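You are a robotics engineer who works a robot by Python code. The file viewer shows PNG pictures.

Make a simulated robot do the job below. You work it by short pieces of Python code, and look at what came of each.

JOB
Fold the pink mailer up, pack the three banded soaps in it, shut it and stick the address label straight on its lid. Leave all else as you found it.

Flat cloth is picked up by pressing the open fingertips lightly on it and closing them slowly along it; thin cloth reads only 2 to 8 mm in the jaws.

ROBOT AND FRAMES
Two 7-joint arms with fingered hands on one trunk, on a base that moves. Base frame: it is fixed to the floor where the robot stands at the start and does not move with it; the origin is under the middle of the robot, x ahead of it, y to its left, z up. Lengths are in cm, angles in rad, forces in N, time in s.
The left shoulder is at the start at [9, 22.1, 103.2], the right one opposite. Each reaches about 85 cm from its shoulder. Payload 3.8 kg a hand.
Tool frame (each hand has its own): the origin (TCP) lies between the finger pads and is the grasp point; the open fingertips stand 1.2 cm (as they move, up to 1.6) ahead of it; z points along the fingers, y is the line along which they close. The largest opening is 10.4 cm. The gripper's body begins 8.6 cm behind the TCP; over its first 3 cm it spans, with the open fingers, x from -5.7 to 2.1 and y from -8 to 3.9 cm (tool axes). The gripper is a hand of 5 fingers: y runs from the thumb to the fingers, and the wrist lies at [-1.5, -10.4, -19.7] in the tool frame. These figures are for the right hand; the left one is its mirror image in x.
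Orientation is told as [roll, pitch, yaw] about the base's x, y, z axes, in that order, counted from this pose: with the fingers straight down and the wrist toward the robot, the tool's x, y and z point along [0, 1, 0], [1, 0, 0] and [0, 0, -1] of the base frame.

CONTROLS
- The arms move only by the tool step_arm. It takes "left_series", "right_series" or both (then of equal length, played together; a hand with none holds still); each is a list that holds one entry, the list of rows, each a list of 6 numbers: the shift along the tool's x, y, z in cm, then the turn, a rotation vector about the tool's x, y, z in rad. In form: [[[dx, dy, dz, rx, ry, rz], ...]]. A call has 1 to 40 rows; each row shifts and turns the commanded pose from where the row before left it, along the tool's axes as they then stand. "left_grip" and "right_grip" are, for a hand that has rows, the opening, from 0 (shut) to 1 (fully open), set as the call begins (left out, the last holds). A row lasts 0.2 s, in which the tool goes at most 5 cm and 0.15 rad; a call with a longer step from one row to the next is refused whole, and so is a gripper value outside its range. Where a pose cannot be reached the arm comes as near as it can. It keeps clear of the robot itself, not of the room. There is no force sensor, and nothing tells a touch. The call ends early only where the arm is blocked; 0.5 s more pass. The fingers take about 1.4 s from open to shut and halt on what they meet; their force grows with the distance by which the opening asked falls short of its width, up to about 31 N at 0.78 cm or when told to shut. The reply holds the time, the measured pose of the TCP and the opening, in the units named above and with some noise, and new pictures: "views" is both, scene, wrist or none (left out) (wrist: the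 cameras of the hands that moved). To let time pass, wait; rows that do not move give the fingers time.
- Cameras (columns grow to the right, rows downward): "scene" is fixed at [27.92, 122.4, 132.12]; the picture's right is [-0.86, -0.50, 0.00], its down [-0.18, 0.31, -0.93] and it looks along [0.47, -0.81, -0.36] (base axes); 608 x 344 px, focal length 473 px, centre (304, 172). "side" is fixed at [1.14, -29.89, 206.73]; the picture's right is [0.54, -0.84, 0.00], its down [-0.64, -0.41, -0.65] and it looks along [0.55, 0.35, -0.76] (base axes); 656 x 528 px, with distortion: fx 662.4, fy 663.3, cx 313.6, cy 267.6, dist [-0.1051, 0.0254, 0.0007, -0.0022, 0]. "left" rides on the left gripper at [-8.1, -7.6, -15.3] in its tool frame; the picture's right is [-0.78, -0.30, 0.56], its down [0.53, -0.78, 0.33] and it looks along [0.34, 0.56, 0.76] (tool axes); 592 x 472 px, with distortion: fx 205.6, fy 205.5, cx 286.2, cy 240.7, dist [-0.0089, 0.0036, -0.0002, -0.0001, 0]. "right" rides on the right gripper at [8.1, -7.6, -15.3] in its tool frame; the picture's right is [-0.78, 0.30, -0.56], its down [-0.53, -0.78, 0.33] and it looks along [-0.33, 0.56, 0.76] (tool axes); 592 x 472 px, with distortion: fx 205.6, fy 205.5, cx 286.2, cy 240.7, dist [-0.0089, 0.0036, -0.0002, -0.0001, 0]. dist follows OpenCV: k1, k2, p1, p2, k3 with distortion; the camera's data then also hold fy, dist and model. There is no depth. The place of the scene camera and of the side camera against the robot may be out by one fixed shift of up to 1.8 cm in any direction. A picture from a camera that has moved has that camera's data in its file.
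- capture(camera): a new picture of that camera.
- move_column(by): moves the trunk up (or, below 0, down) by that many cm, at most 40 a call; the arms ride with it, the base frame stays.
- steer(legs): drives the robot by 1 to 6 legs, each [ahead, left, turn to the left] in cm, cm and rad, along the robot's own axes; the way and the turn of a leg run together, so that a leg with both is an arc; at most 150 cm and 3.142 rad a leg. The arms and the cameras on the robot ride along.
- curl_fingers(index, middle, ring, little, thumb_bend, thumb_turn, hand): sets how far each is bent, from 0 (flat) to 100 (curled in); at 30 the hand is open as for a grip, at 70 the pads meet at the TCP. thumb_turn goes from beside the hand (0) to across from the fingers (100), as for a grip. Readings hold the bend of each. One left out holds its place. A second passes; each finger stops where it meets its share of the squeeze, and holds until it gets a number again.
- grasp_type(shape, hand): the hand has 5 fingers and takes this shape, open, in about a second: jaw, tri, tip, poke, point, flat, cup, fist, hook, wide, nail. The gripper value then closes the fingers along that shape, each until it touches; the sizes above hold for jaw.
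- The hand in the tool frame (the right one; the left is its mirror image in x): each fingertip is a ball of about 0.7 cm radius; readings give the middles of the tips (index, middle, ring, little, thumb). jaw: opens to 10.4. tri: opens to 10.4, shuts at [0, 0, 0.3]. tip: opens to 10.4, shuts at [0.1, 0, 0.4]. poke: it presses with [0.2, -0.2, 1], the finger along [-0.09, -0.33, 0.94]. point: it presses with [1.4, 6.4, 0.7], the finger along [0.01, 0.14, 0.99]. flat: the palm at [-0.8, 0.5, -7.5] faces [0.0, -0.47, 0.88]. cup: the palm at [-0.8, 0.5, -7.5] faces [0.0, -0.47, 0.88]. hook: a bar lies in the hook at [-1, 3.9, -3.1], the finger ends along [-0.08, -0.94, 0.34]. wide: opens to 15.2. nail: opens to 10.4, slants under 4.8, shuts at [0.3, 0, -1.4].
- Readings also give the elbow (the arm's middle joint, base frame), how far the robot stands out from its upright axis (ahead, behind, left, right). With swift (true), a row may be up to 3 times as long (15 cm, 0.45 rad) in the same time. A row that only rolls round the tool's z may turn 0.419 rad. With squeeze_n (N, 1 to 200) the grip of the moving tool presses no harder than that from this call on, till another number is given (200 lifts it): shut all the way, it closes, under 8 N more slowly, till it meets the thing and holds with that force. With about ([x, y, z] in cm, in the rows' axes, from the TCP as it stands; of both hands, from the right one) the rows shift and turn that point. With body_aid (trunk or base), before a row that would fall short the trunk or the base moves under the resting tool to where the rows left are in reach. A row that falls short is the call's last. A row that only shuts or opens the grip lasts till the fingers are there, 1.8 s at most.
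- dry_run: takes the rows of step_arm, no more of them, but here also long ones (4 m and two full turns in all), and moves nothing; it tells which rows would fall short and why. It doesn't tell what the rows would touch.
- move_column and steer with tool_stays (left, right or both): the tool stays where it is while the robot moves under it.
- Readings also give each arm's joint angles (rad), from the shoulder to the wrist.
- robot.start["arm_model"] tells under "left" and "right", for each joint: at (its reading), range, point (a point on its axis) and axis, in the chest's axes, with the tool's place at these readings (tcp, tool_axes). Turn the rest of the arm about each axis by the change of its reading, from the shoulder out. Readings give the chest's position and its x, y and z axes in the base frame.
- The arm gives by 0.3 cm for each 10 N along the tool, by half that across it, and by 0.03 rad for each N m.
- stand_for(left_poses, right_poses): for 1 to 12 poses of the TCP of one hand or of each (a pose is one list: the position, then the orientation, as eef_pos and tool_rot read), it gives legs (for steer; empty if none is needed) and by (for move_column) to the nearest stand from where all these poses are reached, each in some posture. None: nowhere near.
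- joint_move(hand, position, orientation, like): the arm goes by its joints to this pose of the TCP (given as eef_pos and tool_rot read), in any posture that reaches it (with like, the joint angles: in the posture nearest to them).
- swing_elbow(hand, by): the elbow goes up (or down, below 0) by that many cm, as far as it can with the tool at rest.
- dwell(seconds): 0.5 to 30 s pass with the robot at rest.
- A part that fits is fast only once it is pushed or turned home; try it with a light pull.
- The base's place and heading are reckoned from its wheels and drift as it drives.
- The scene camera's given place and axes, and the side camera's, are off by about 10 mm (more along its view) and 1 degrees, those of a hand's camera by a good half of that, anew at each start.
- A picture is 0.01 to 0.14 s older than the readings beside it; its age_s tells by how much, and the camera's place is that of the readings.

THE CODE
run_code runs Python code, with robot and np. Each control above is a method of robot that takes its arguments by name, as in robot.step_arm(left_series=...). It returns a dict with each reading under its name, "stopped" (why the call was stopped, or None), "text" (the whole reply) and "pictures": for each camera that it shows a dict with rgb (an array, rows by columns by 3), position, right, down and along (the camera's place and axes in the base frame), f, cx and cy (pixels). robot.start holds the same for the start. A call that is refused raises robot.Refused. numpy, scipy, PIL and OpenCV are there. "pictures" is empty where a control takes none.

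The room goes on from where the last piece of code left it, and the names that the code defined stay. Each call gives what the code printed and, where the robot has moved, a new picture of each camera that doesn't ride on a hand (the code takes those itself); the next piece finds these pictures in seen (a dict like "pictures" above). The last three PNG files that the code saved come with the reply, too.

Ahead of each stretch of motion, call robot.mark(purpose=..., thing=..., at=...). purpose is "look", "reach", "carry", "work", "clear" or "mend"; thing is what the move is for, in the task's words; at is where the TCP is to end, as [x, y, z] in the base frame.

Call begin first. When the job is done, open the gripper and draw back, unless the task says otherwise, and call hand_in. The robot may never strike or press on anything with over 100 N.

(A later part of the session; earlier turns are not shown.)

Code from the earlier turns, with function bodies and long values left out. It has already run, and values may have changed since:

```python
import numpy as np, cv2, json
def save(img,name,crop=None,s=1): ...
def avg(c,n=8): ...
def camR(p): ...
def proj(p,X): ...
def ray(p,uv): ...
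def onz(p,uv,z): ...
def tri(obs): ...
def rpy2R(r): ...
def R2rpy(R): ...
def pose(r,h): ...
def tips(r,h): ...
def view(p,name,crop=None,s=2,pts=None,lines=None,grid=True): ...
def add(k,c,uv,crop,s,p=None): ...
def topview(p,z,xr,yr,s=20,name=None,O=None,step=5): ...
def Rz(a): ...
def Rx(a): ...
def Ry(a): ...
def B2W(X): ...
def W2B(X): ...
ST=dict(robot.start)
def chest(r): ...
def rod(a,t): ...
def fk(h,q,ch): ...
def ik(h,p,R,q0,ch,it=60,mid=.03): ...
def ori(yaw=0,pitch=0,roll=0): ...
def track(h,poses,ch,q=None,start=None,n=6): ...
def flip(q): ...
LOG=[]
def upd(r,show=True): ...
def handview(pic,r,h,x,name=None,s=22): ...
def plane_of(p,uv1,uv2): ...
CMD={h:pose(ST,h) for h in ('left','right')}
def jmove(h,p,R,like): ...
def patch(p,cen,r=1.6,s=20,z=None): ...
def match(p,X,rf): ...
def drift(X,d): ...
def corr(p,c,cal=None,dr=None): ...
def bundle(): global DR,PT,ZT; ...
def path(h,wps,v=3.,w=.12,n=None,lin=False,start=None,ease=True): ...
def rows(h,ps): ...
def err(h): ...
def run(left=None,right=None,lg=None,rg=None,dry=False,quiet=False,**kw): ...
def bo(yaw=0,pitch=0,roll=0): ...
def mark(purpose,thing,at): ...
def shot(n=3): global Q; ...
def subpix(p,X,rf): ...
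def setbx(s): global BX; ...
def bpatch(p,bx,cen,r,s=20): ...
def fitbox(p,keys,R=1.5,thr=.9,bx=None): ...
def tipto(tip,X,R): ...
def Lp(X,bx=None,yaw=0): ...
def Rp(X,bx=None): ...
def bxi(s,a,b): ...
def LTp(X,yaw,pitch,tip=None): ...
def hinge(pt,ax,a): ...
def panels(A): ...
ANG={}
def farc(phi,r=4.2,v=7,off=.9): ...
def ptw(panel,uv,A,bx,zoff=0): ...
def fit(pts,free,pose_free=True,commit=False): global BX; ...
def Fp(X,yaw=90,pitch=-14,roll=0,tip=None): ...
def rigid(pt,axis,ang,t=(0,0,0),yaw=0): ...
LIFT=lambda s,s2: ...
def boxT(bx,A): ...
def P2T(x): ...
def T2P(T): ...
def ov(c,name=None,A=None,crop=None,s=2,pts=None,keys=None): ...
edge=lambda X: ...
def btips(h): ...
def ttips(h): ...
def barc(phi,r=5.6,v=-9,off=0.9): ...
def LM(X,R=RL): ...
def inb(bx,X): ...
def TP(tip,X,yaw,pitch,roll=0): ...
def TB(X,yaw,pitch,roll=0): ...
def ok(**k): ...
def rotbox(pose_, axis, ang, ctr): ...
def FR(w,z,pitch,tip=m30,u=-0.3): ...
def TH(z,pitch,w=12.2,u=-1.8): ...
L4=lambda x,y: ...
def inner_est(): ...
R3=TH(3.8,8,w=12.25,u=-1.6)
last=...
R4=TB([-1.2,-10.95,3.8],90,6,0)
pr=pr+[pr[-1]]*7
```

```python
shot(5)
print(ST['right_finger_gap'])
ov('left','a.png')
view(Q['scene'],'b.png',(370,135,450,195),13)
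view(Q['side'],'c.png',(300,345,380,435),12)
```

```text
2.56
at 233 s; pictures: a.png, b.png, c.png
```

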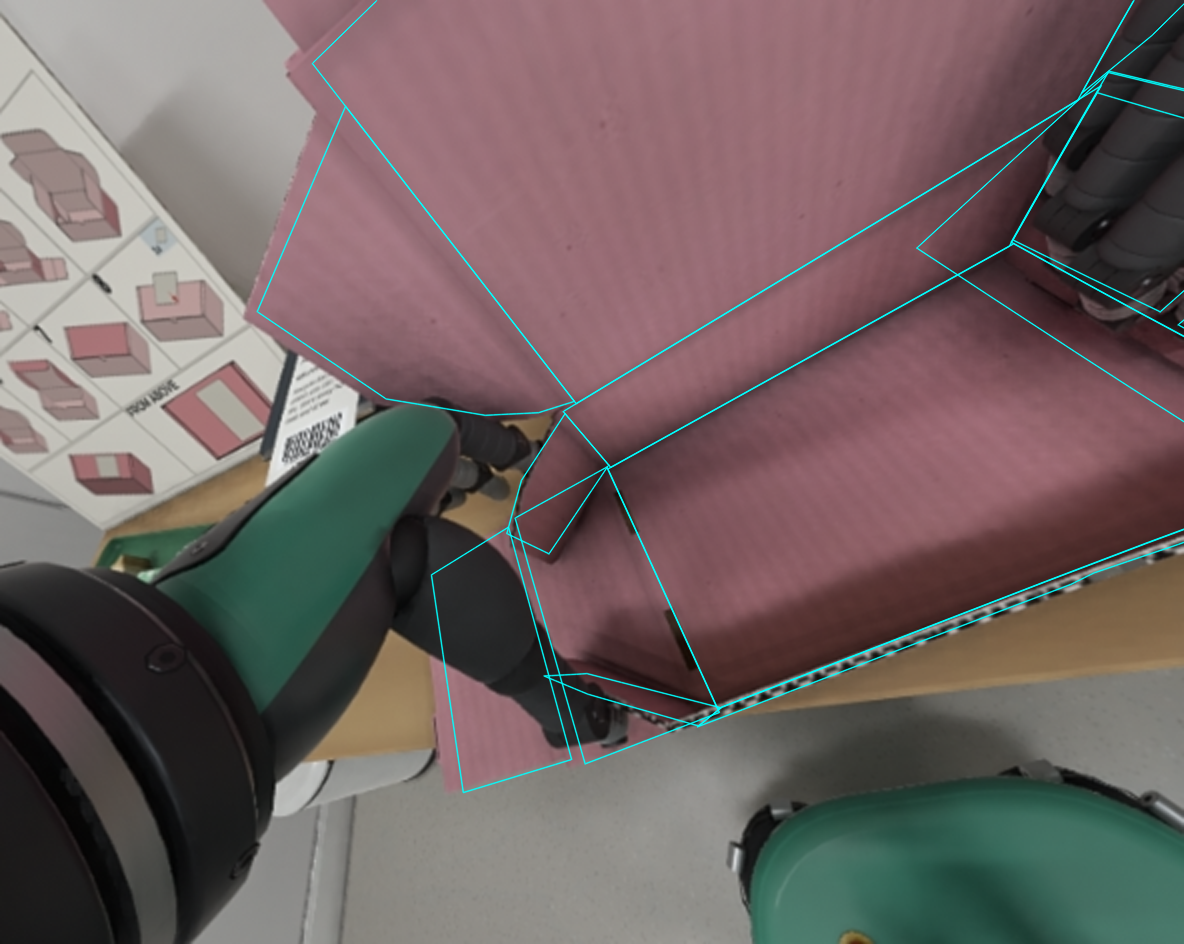

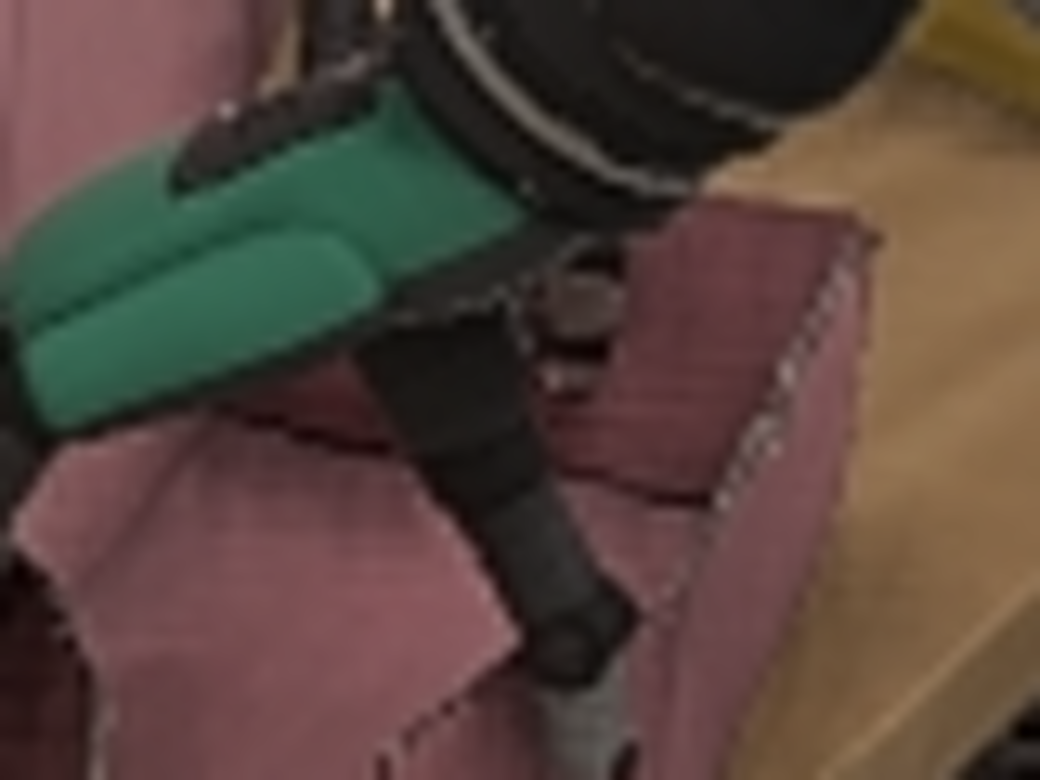

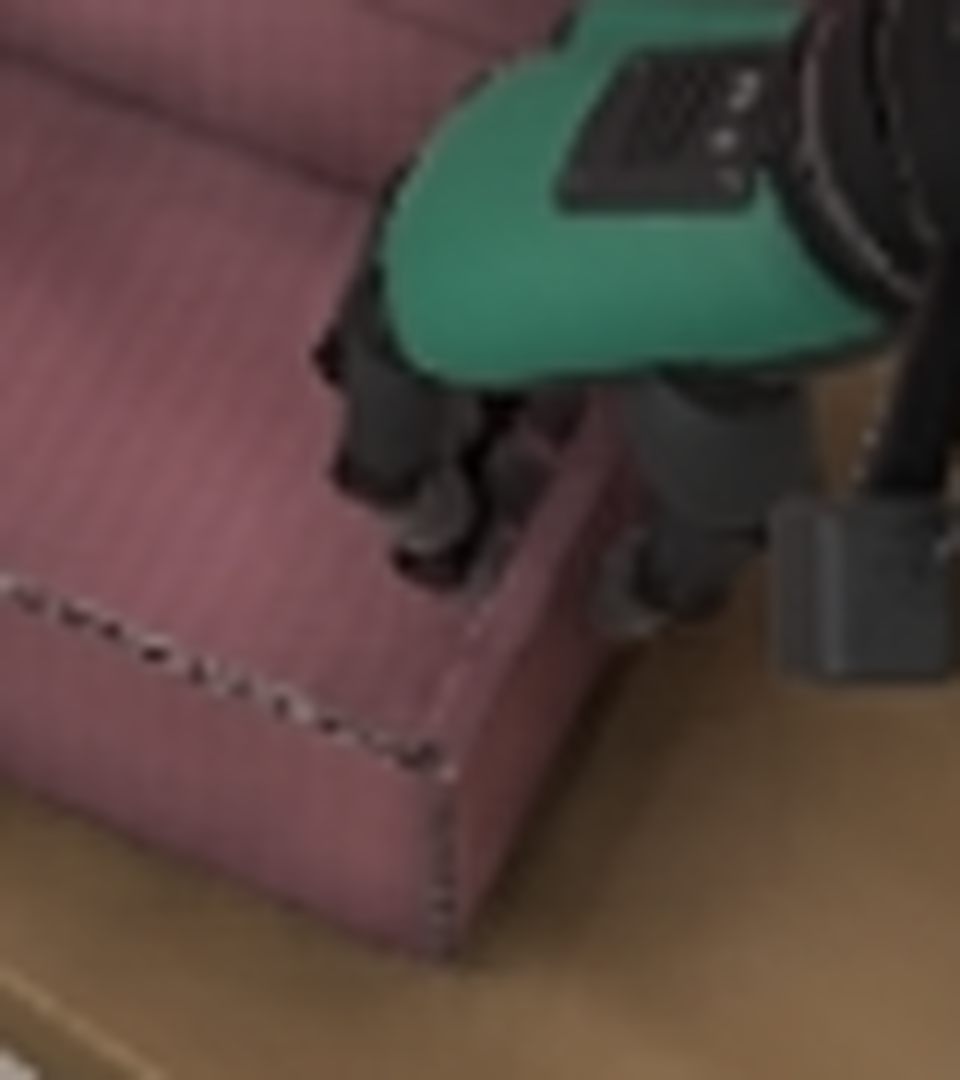

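```python
r=upd(robot.dwell(seconds=0.5)); print(r['text'])
shot(5)
print(ttips('right').round(2))
pts=[('left','floor',(3.5,10.67),(626,514)),('left','floor',(-3.5,10.67),(681,639)),('left','iL',(-6.05,24.75),(445,793)),
('left','dL',(23.4,15.8),(243,318)),('left','f',(-13.1,11),(683,729)),
('side','dL',(23.4,15.8),(296,131)),('side','iL',(-6.05,24.75),(70,433)),('side','floor',(-6.75,-11.3),((300+455/12-170)*4,(345+965/12-250)*4)),('side','oR',(-6.75,-17.85),((300+452/12-170)*4,(345+772/12-250)*4))]
fit(pts,['f','b','oR'])
fit(pts,['f','b','oR','roll'])
view(Q['left'],'a.png',(472,90,592,210),9)
ov('scene','b.png'); ov('right','c.png')
```

```text
time: 233.4
left_eef_pos: [58.81, 26.12, 90.19]
left_tool_rot: [-0.14, 0.038, 0.123]
left_finger_gap: 11.45
left_shape: wide
left_bend: [32.0, 25.0, 32.0, 32.0, 9.0, 98.0]
left_fingertips: [[-0.43, 5.55, 0.34], [1.13, 6.86, -0.08], [2.77, 5.66, 0.04], [4.29, 5.49, -1.76], [0.16, -6.71, -0.21]]
left_joint angles: [0.311, 0.663, -0.569, 1.986, 0.354, -1.293, 0.894]
left_elbow: [23.07, 48.85, 104.91]
right_eef_pos: [60.02, 0.74, 89.66]
right_tool_rot: [0.004, 0.11, 1.7]
right_finger_gap: 1.66
right_shape: wide
right_bend: [62.0, 62.0, 62.0, 61.0, 74.0, 100.0]
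right_fingertips: [[0.64, 1.82, 0.36], [-1.04, 1.87, 0.11], [-2.85, 1.79, 0.08], [-4.32, 2.01, -1.15], [0.11, -0.13, -0.03]]
right_joint angles: [1.103, 0.613, -1.311, 1.368, 1.658, -1.173, -1.098]
right_elbow: [36.6, -26.48, 115.38]
trunk travel left (down, up): [-34.4, 11.2]
robot x, y, heading: [12.15, 9.99, -0.001]
stands out: [56.1, 38.6, 46.6, 44.0]
chest position: [9.93, 9.85, 127.32]
chest axes: [[0.9994, 0.0005, -0.0351], [-0.0005, 1.0, 0.0], [0.0351, 0.0, 0.9994]]
[[ 0.64  1.82  0.36]
 [-1.04  1.87  0.11]
 [-2.85  1.79  0.08]
 [-4.32  2.01 -1.15]
 [ 0.11 -0.13 -0.03]]
[59.53 12.44 85.96] 6.74 {'f': np.float64(90.4), 'b': np.float64(90.9), 'oR': np.float64(90.0)} res mm [0.6 1.  4.7 1.5 2.8 0.9 1.7 0.7 0.1]
[59.56 12.43 85.96] 6.8 {'f': np.float64(90.2), 'b': np.float64(91.6), 'oR': np.float64(90.9), 'roll': np.float64(0.6)} res mm [1.1 0.8 2.7 0.9 2.1 1.3 3.  0.4 0. ]
at 233 s; pictures: scene, side, a.png, b.png, c.png
```

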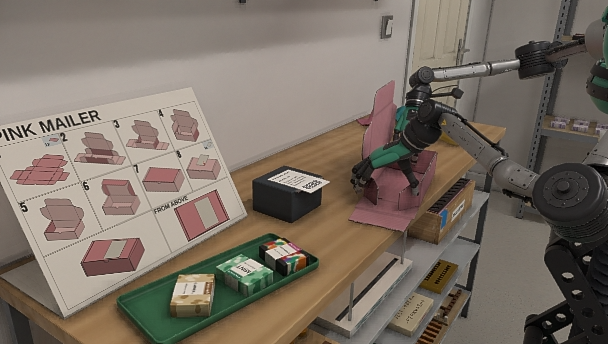

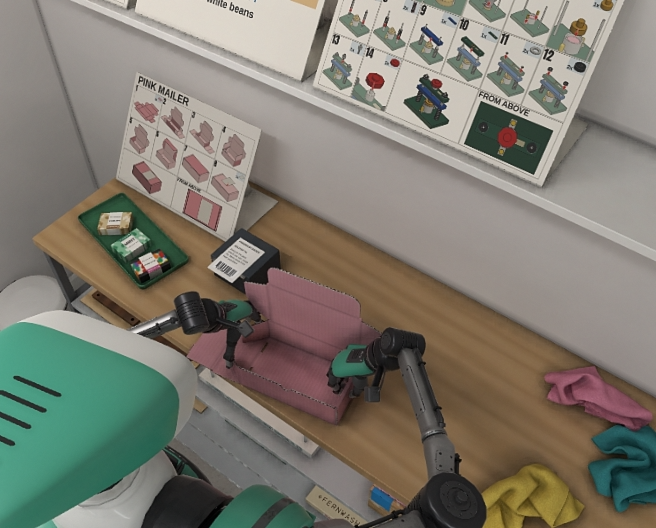

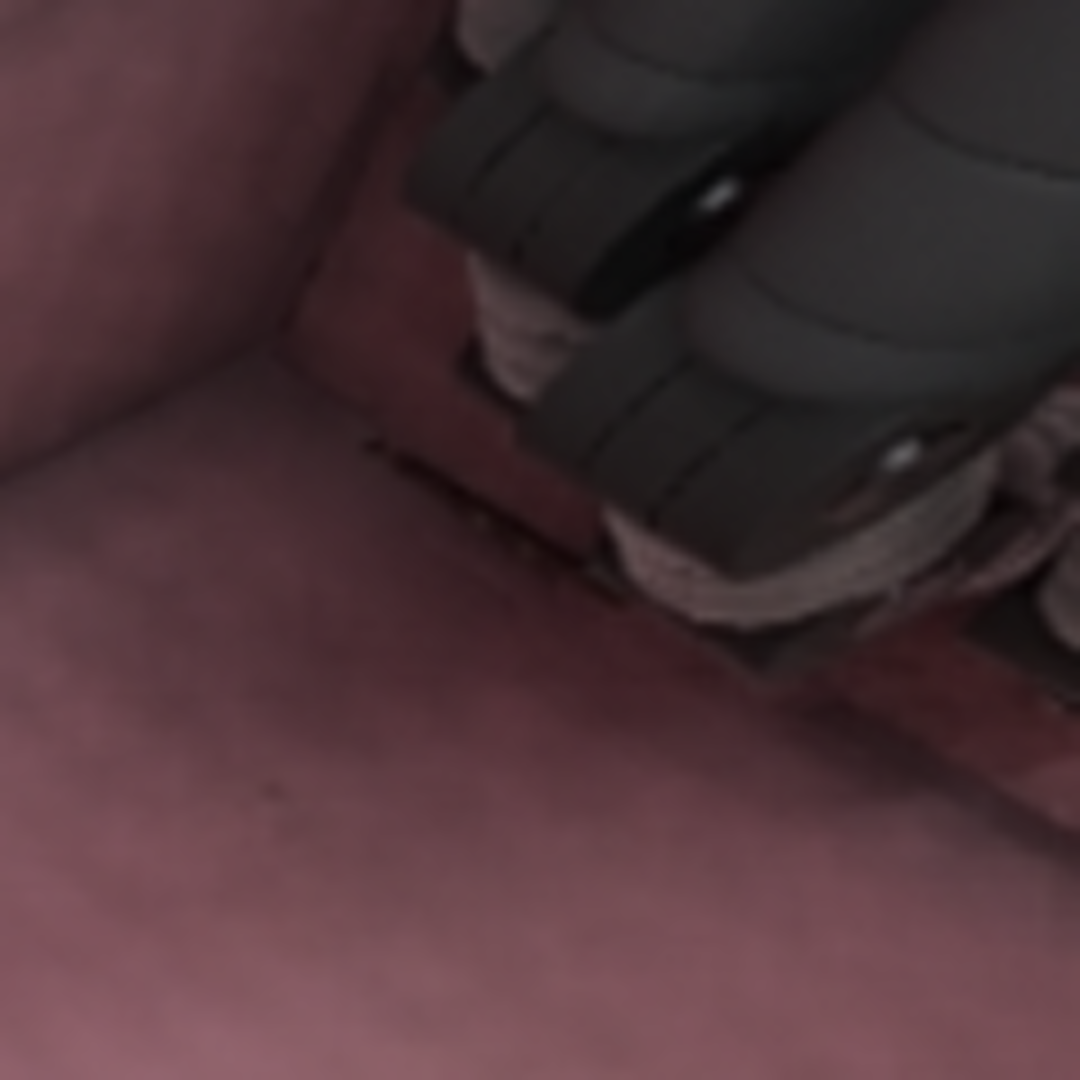

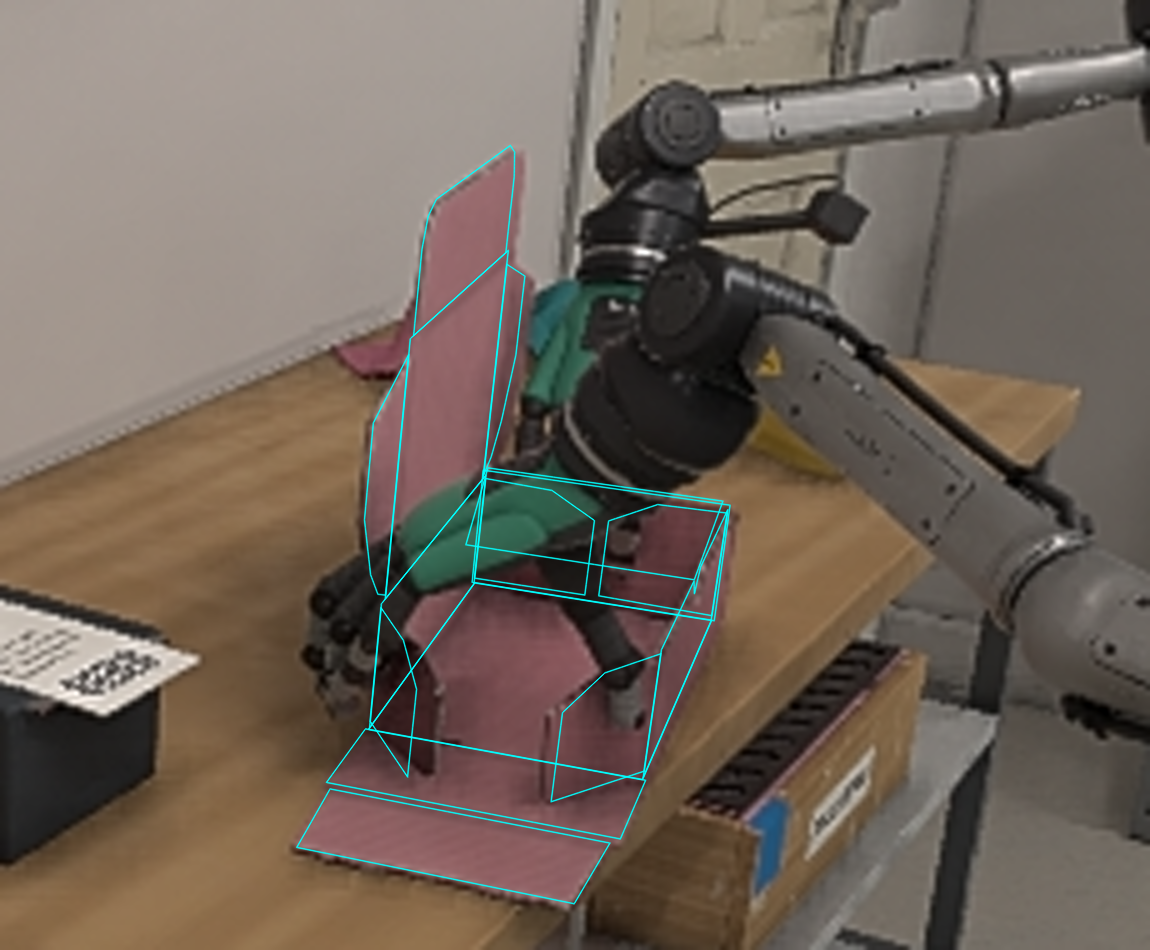

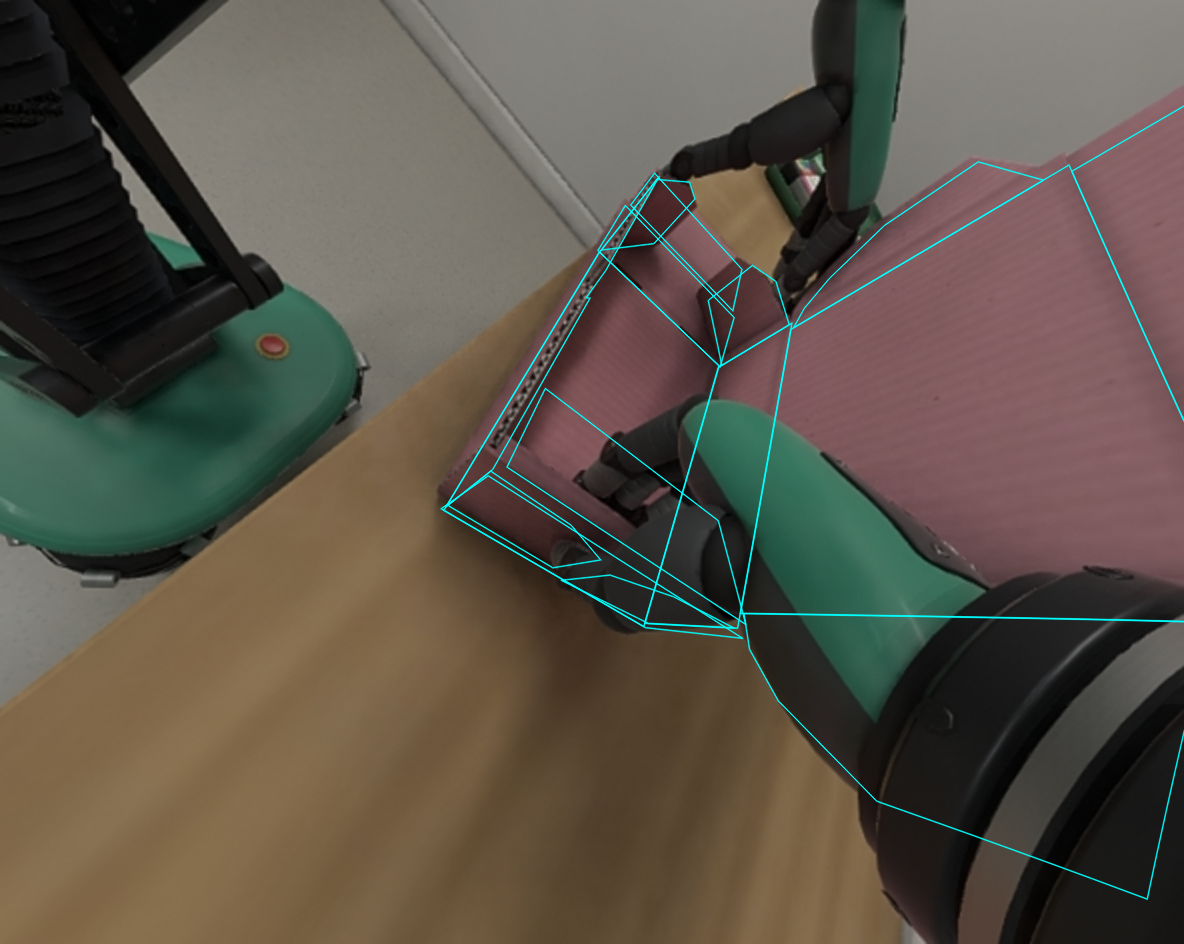

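```python
fit(pts,['f','b','oR'],commit=True); ANG['iR']=180
p,R=CMD['right']; th_=W2B(p+R@np.array([0.1,-0.13,0.0])); print(th_,W2B(p))
R5=rotbox((p+np.array([0,0,-0.4]),R),[1,0,0],-6,th_+np.array([0,0,-0.4]))
print(W2B(R5[0]+R5[1]@np.array([-1,1.87,.11])),W2B(p+R@np.array([-1,1.87,.11])))
pr=path('right',[R5],n=2); pr=pr+[pr[-1]]*1
mark('work','pink mailer: press the right wall down so the tabs click',R5[0])
r=run(right=pr)
print(r['text'])
shot(5); view(Q['left'],'a.png',(472,90,592,210),9); view(Q['scene'],'b.png',(370,135,450,195),13); ov('side','c.png')
```

```text
[59.53 12.44 85.96] 6.74 {'f': np.float64(90.4), 'b': np.float64(90.9), 'oR': np.float64(90.0)} res mm [0.6 1.  4.7 1.5 2.8 0.9 1.7 0.7 0.1]
[ -1.   -11.68   3.81] [ -0.9  -11.55   3.8 ]
[ 0.08 -9.73  2.89] [ 0.08 -9.69  3.5 ]
right t 234.1 box [ -0.83 -11.53   3.67] err [0.06 0.03 0.28] [0.34 0.26 0.06] gap 1.6 bend [63.0, 63.0, 63.0, 61.0, 74.0, 100.0]
["right joints allow a turn about the tool's z of: [2.618, -1.92]"]
time: 234.1
left_eef_pos: [58.71, 25.91, 90.22]
left_tool_rot: [-0.14, 0.038, 0.121]
left_finger_gap: 11.45
left_shape: wide
left_bend: [32.0, 25.0, 32.0, 32.0, 9.0, 98.0]
left_fingertips: [[-0.54, 5.57, 0.47], [1.13, 6.86, -0.08], [2.77, 5.66, 0.04], [4.29, 5.49, -1.76], [0.16, -6.71, -0.21]]
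left_joint angles: [0.311, 0.663, -0.571, 1.984, 0.354, -1.293, 0.892]
left_elbow: [22.71, 48.49, 104.7]
right_eef_pos: [60.06, 0.89, 89.63]
right_tool_rot: [0.005, 0.203, 1.701]
right_finger_gap: 1.6
right_shape: wide
right_bend: [63.0, 63.0, 63.0, 61.0, 74.0, 100.0]
right_fingertips: [[0.64, 1.82, 0.36], [-1.12, 1.87, 0.15], [-2.79, 1.68, -0.07], [-4.32, 2.01, -1.15], [0.15, -0.12, 0.11]]
right_joint angles: [1.138, 0.583, -1.353, 1.375, 1.581, -1.201, -1.021]
right_elbow: [37.45, -25.78, 116.21]
right joints allow a turn about the tool's z of: [2.618, -1.92]
trunk travel left (down, up): [-34.4, 11.2]
robot x, y, heading: [12.15, 9.99, -0.001]
stands out: [55.9, 38.6, 46.7, 43.1]
chest position: [9.91, 10.14, 127.39]
chest axes: [[0.9994, 0.0003, -0.0344], [-0.0003, 1.0, -0.0003], [0.0344, 0.0003, 0.9994]]
at 234 s; pictures: scene, side, a.png, b.png, c.png
```

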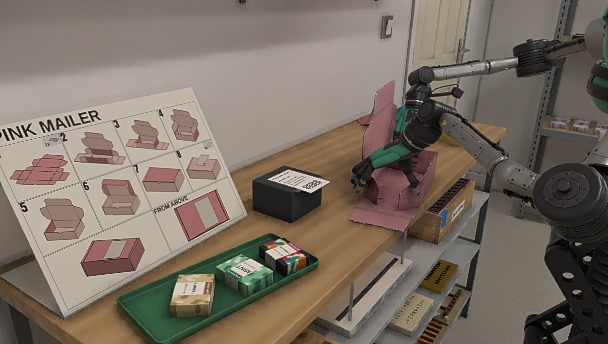

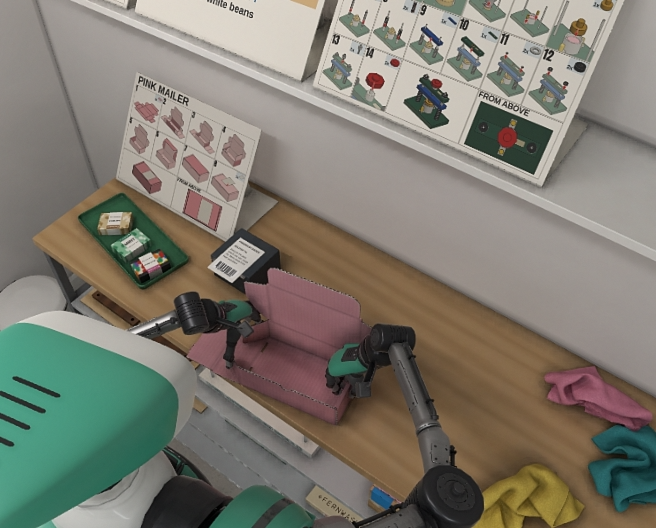

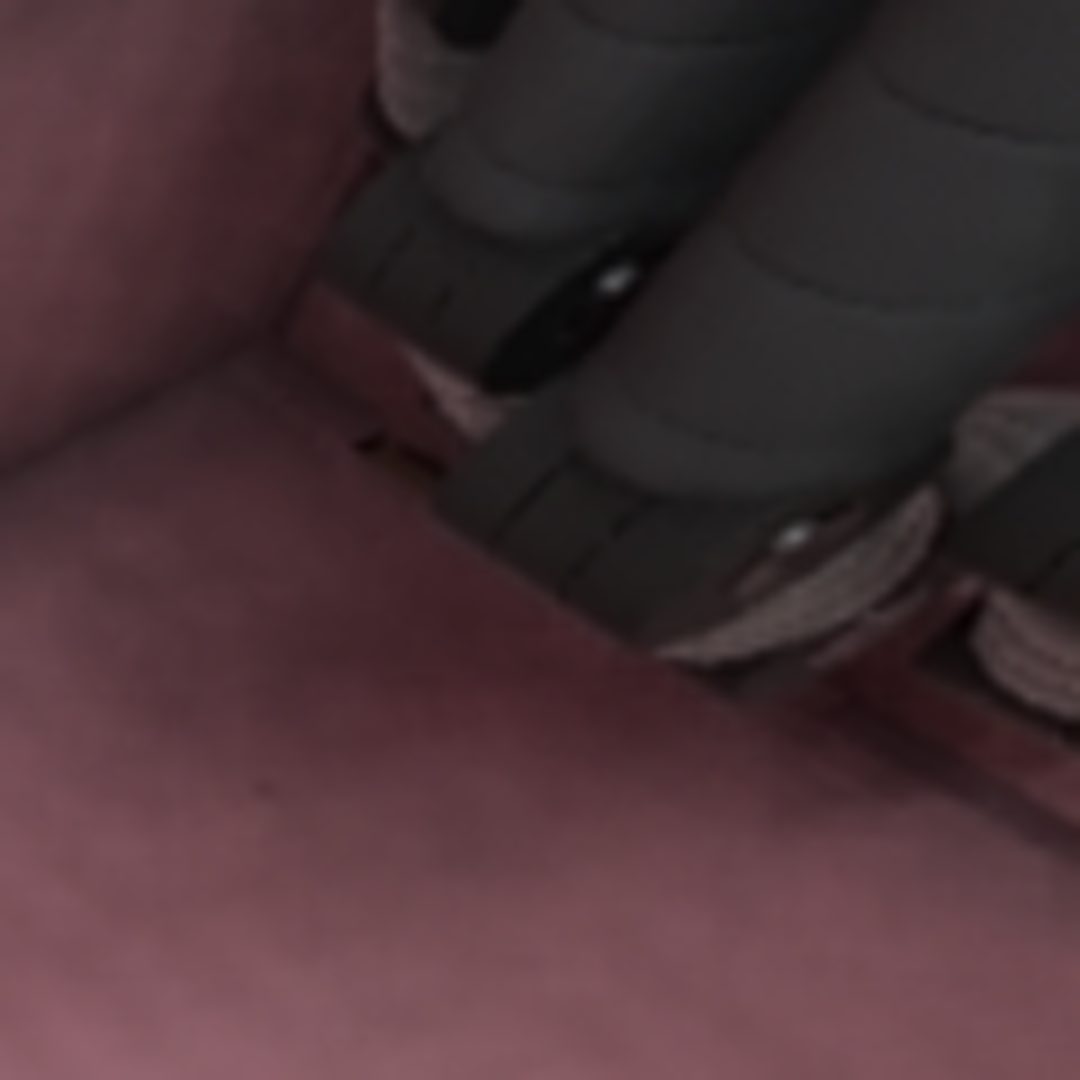

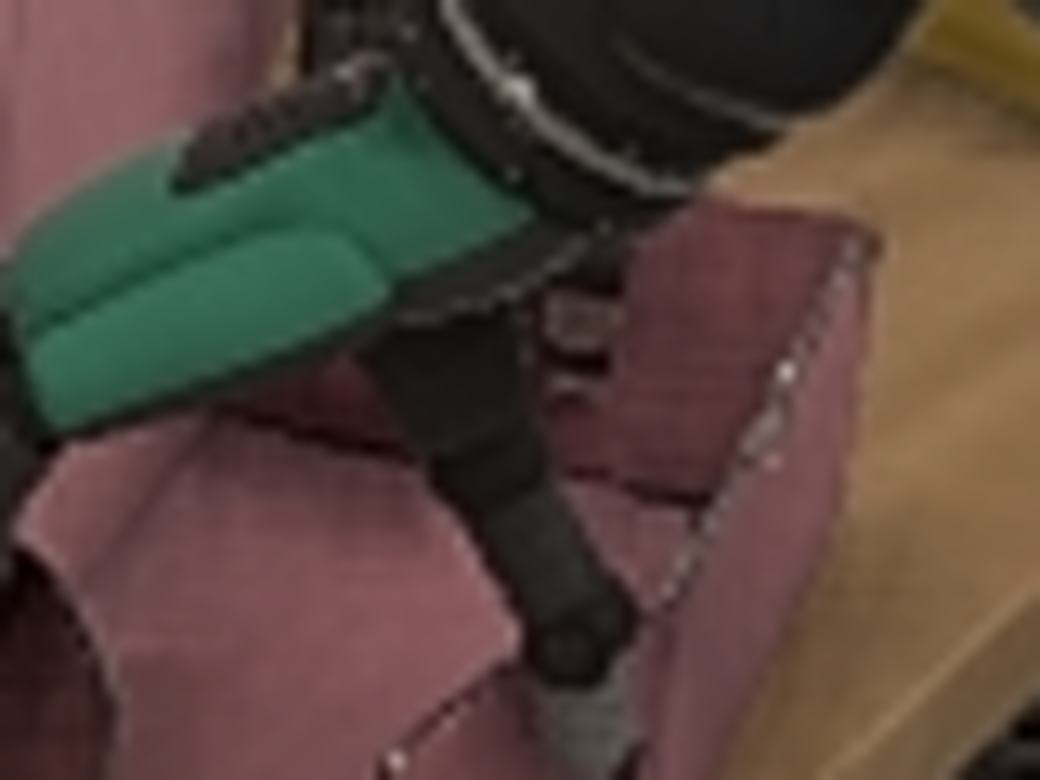

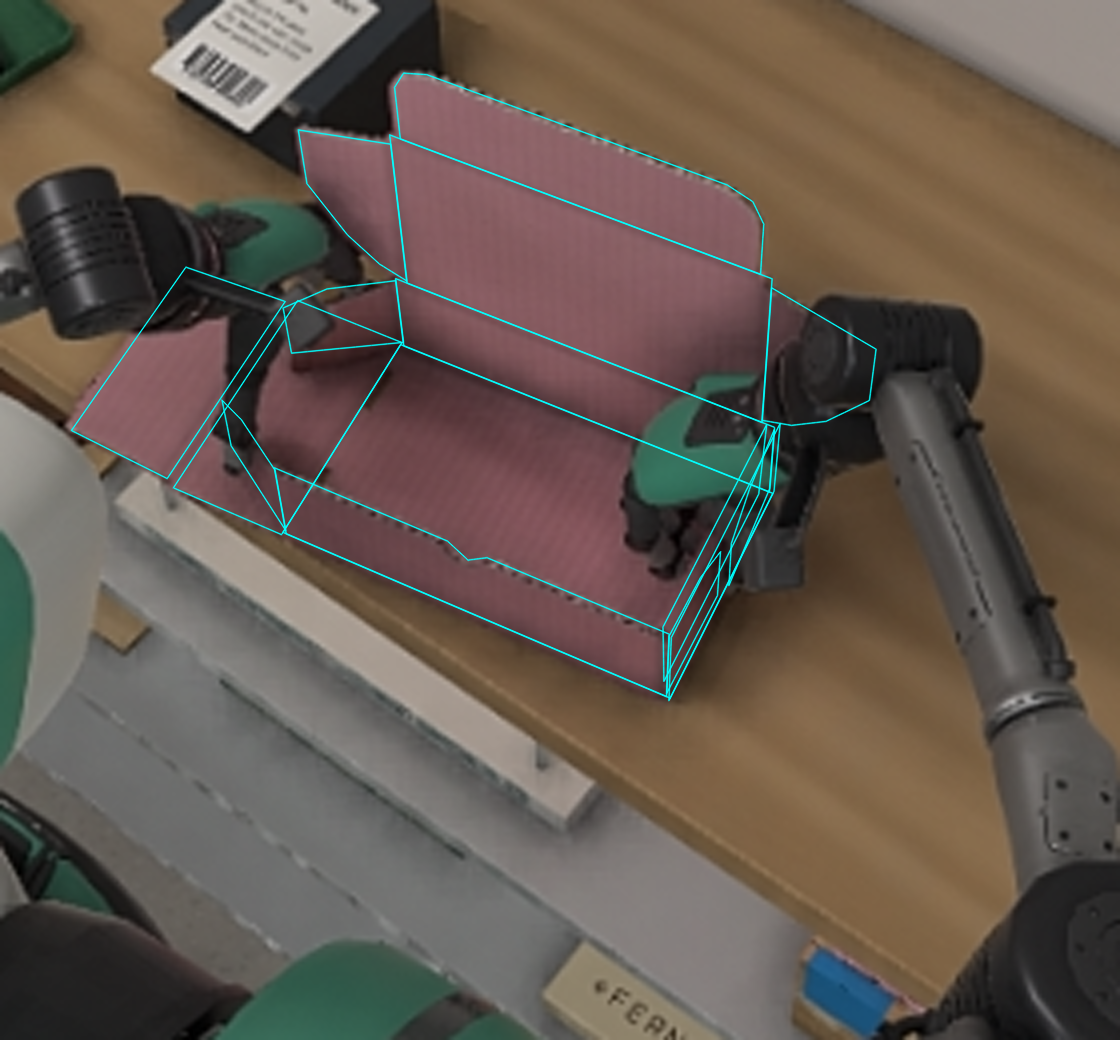

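```python
print(W2B(CMD['left'][0]), btips('left').round(2))
L7=TB([-0.2,14.0,4.2],3,0,-8)
pl=path('left',[L7],n=4); pl=pl+[pl[-1]]*8
if ok(left=pl):
    mark('work','pink mailer: fold the left ears in',L7[0])
    run(left=pl,lg=0.38)
    shot(); ov('scene','a.png'); ov('side','b.png'); ov('right','c.png')
    print(btips('left').round(2),err('left'),err('right'))
```

```text
[ 0.85 13.3   4.35] [[ 6.32 12.9   3.66]
 [ 7.61 14.63  3.92]
 [ 6.39 16.23  3.62]
 [ 6.28 17.99  5.19]
 [-5.94 13.64  4.7 ]]
every row is in reach
left fingertips at the last pose, as now bent (base frame): [[63.3, 26.8, 89.8], [64.2, 28.6, 90.1], [62.8, 30.0, 89.7], [62.3, 31.8, 91.3], [51.0, 25.4, 90.3]]
left t 236.7 box [-0.26 14.1   4.18] err [-0.07  0.09 -0.02] [0.03 0.06 0.4 ] gap 5.48 bend [49.0, 48.0, 47.0, 48.0, 49.0, 100.0]
["left joints allow a turn about the tool's z of: [3.84, -1.047]"]
[[ 3.29 13.67  3.81]
 [ 3.19 15.34  3.6 ]
 [ 3.24 17.06  3.87]
 [ 3.32 18.66  4.78]
 [-3.65 13.91  3.9 ]] (array([-0.07,  0.09, -0.02]), array([0.  , 0.  , 0.01])) (array([0.18, 0.13, 0.23]), array([ 0., -0.,  0.]))
at 237 s; pictures: scene, side, a.png, b.png, c.png
```

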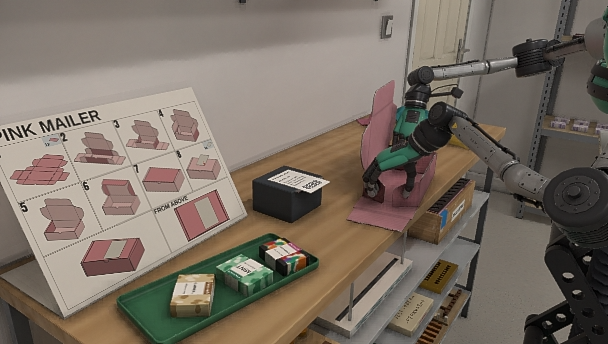

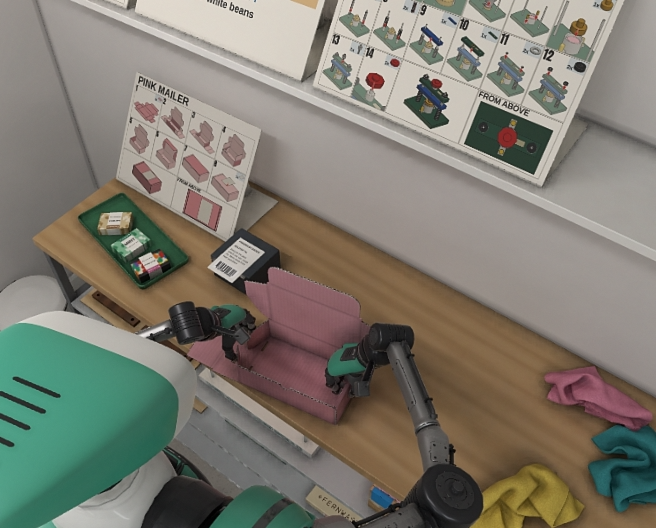

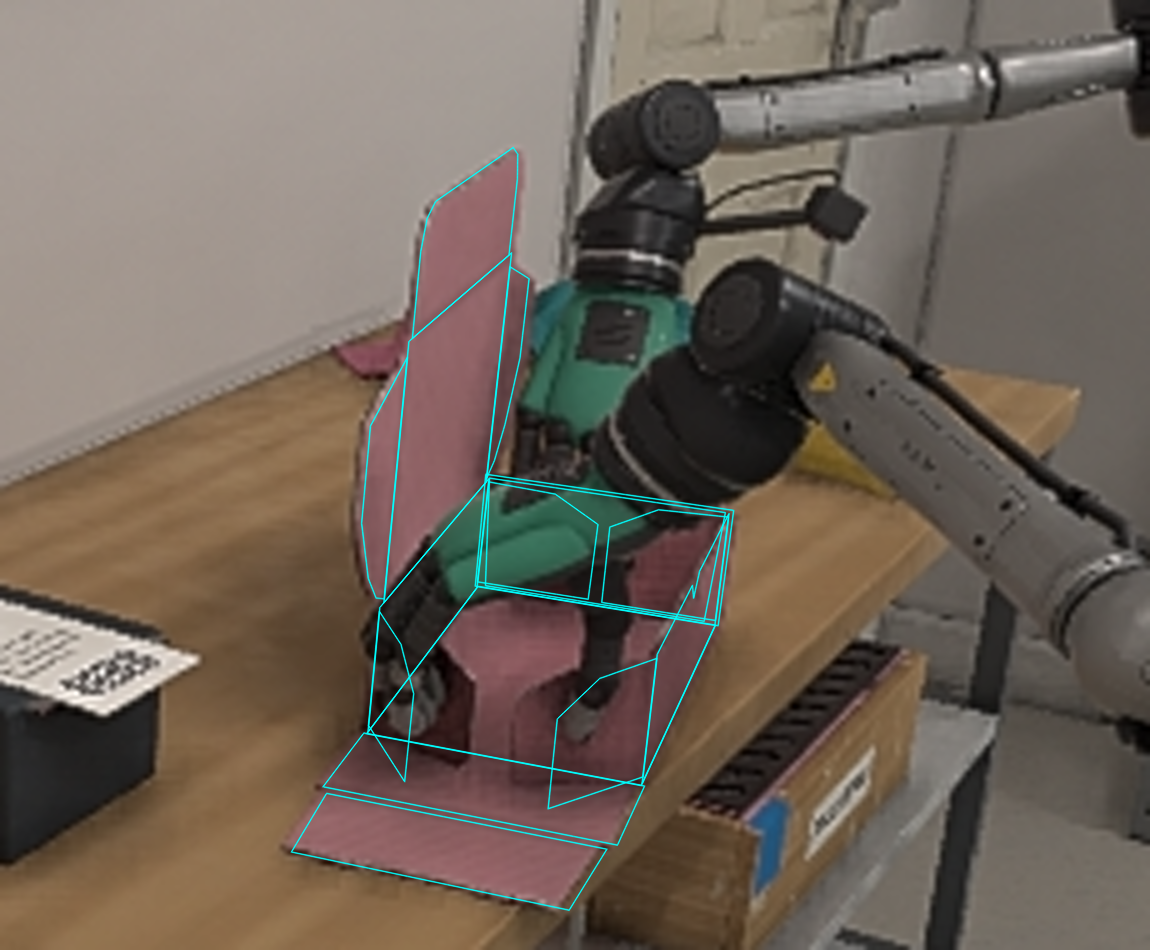

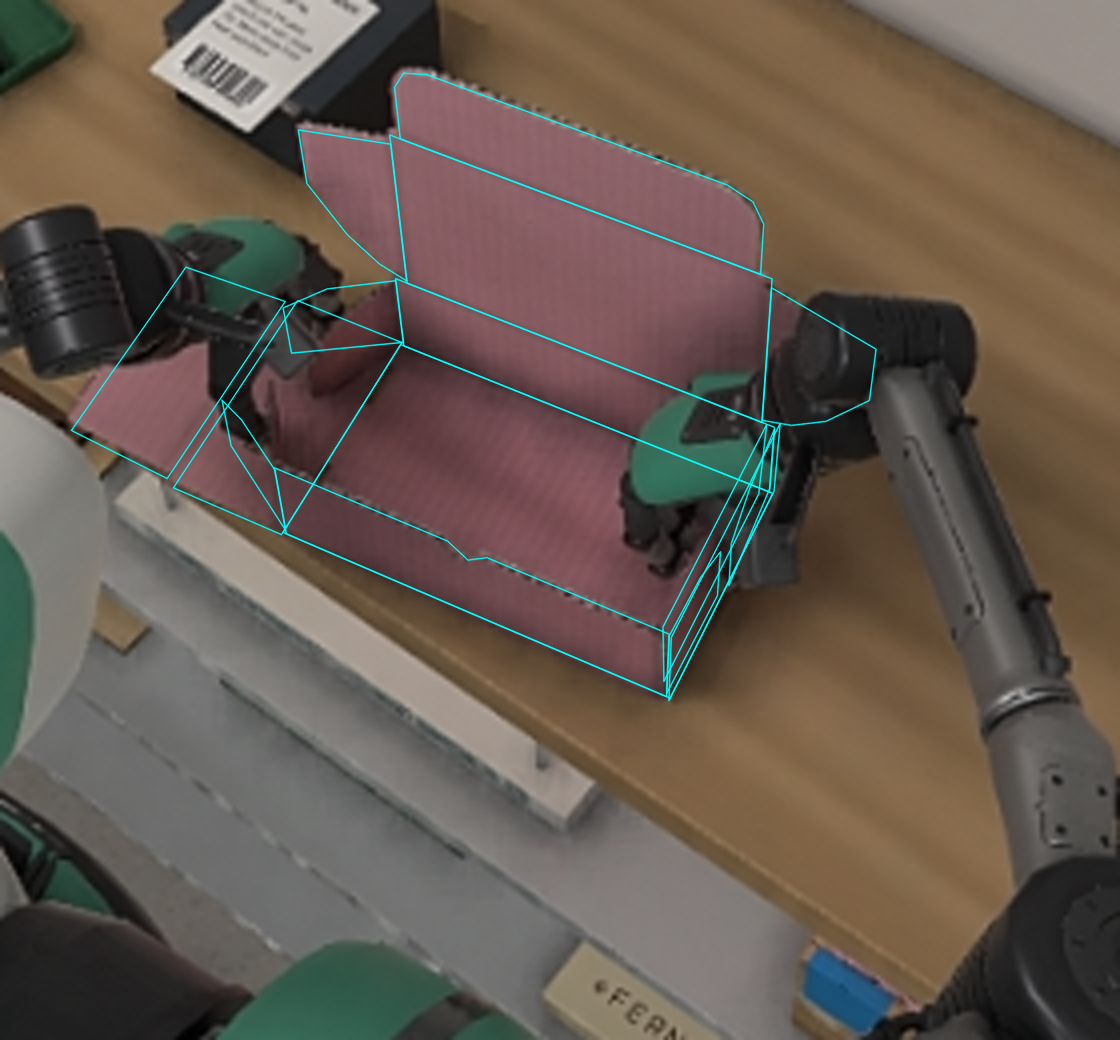

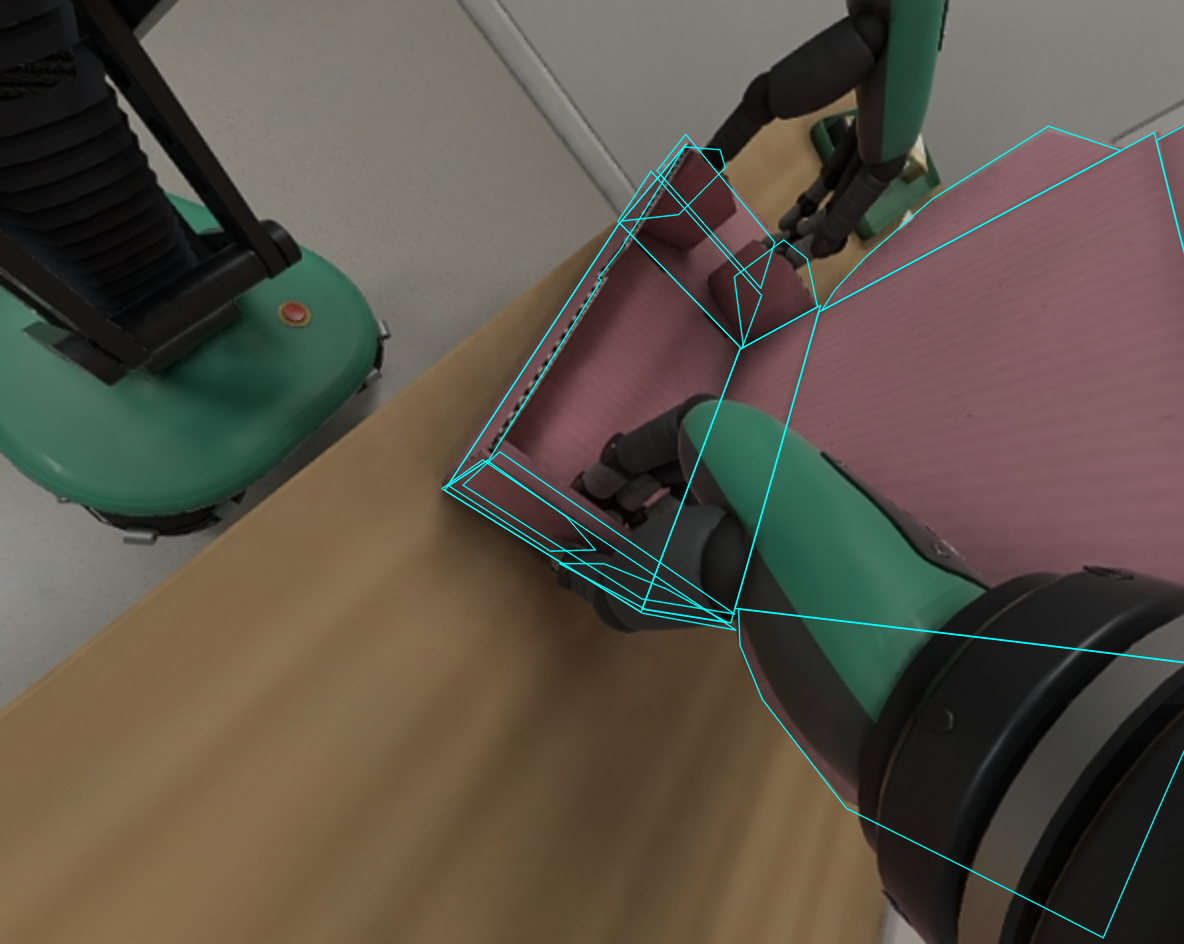

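```python
L8=TB([-0.3,10.6,4.2],3,0,-8); L9=TB([-1.05,7.7,4.2],3,0,-6)
p1=path('left',[L8],n=4,ease=False); p2=path('left',[L9],n=4,start=L8)
if ok(left=p1+p2):
    mark('work','pink mailer: fold the left ears in',L9[0])
    run(left=p1)
    e=err('left')[0]
    if np.linalg.norm(e)<0.4: run(left=p2)
    shot(); ov('scene','a.png'); ov('side','b.png'); ov('right','c.png')
    print(btips('left').round(2),err('left'),err('right'))
```

```text
every row is in reach
left fingertips at the last pose, as now bent (base frame): [[61.1, 20.0, 89.7], [60.8, 21.7, 89.6], [60.7, 23.3, 89.8], [60.7, 24.9, 90.8], [54.1, 19.5, 89.8]]
left t 238.0 box [-0.29 10.68  4.14] err [-0.    0.08 -0.06] [0.03 0.06 0.4 ] gap 5.47 bend [49.0, 48.0, 47.0, 48.0, 49.0, 100.0]
["left joints allow a turn about the tool's z of: [3.84, -1.047]"]
left t 239.2 box [-0.98  7.74  4.01] err [ 0.06  0.05 -0.19] [-0.03  0.05  0.35] gap 5.42 bend [49.0, 48.0, 47.0, 48.0, 50.0, 100.0]
["left joints allow a turn about the tool's z of: [4.014, -1.222]"]
[[ 2.59  7.34  3.67]
 [ 2.47  8.99  3.46]
 [ 2.52 10.7   3.8 ]
 [ 2.61 12.27  4.76]
 [-4.42  7.58  3.71]] (array([ 0.06,  0.05, -0.19]), array([-0.  ,  0.  ,  0.01])) (array([0.21, 0.18, 0.22]), array([0.  , 0.  , 0.01]))
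at 239 s; pictures: scene, side, a.png, b.png, c.png
```

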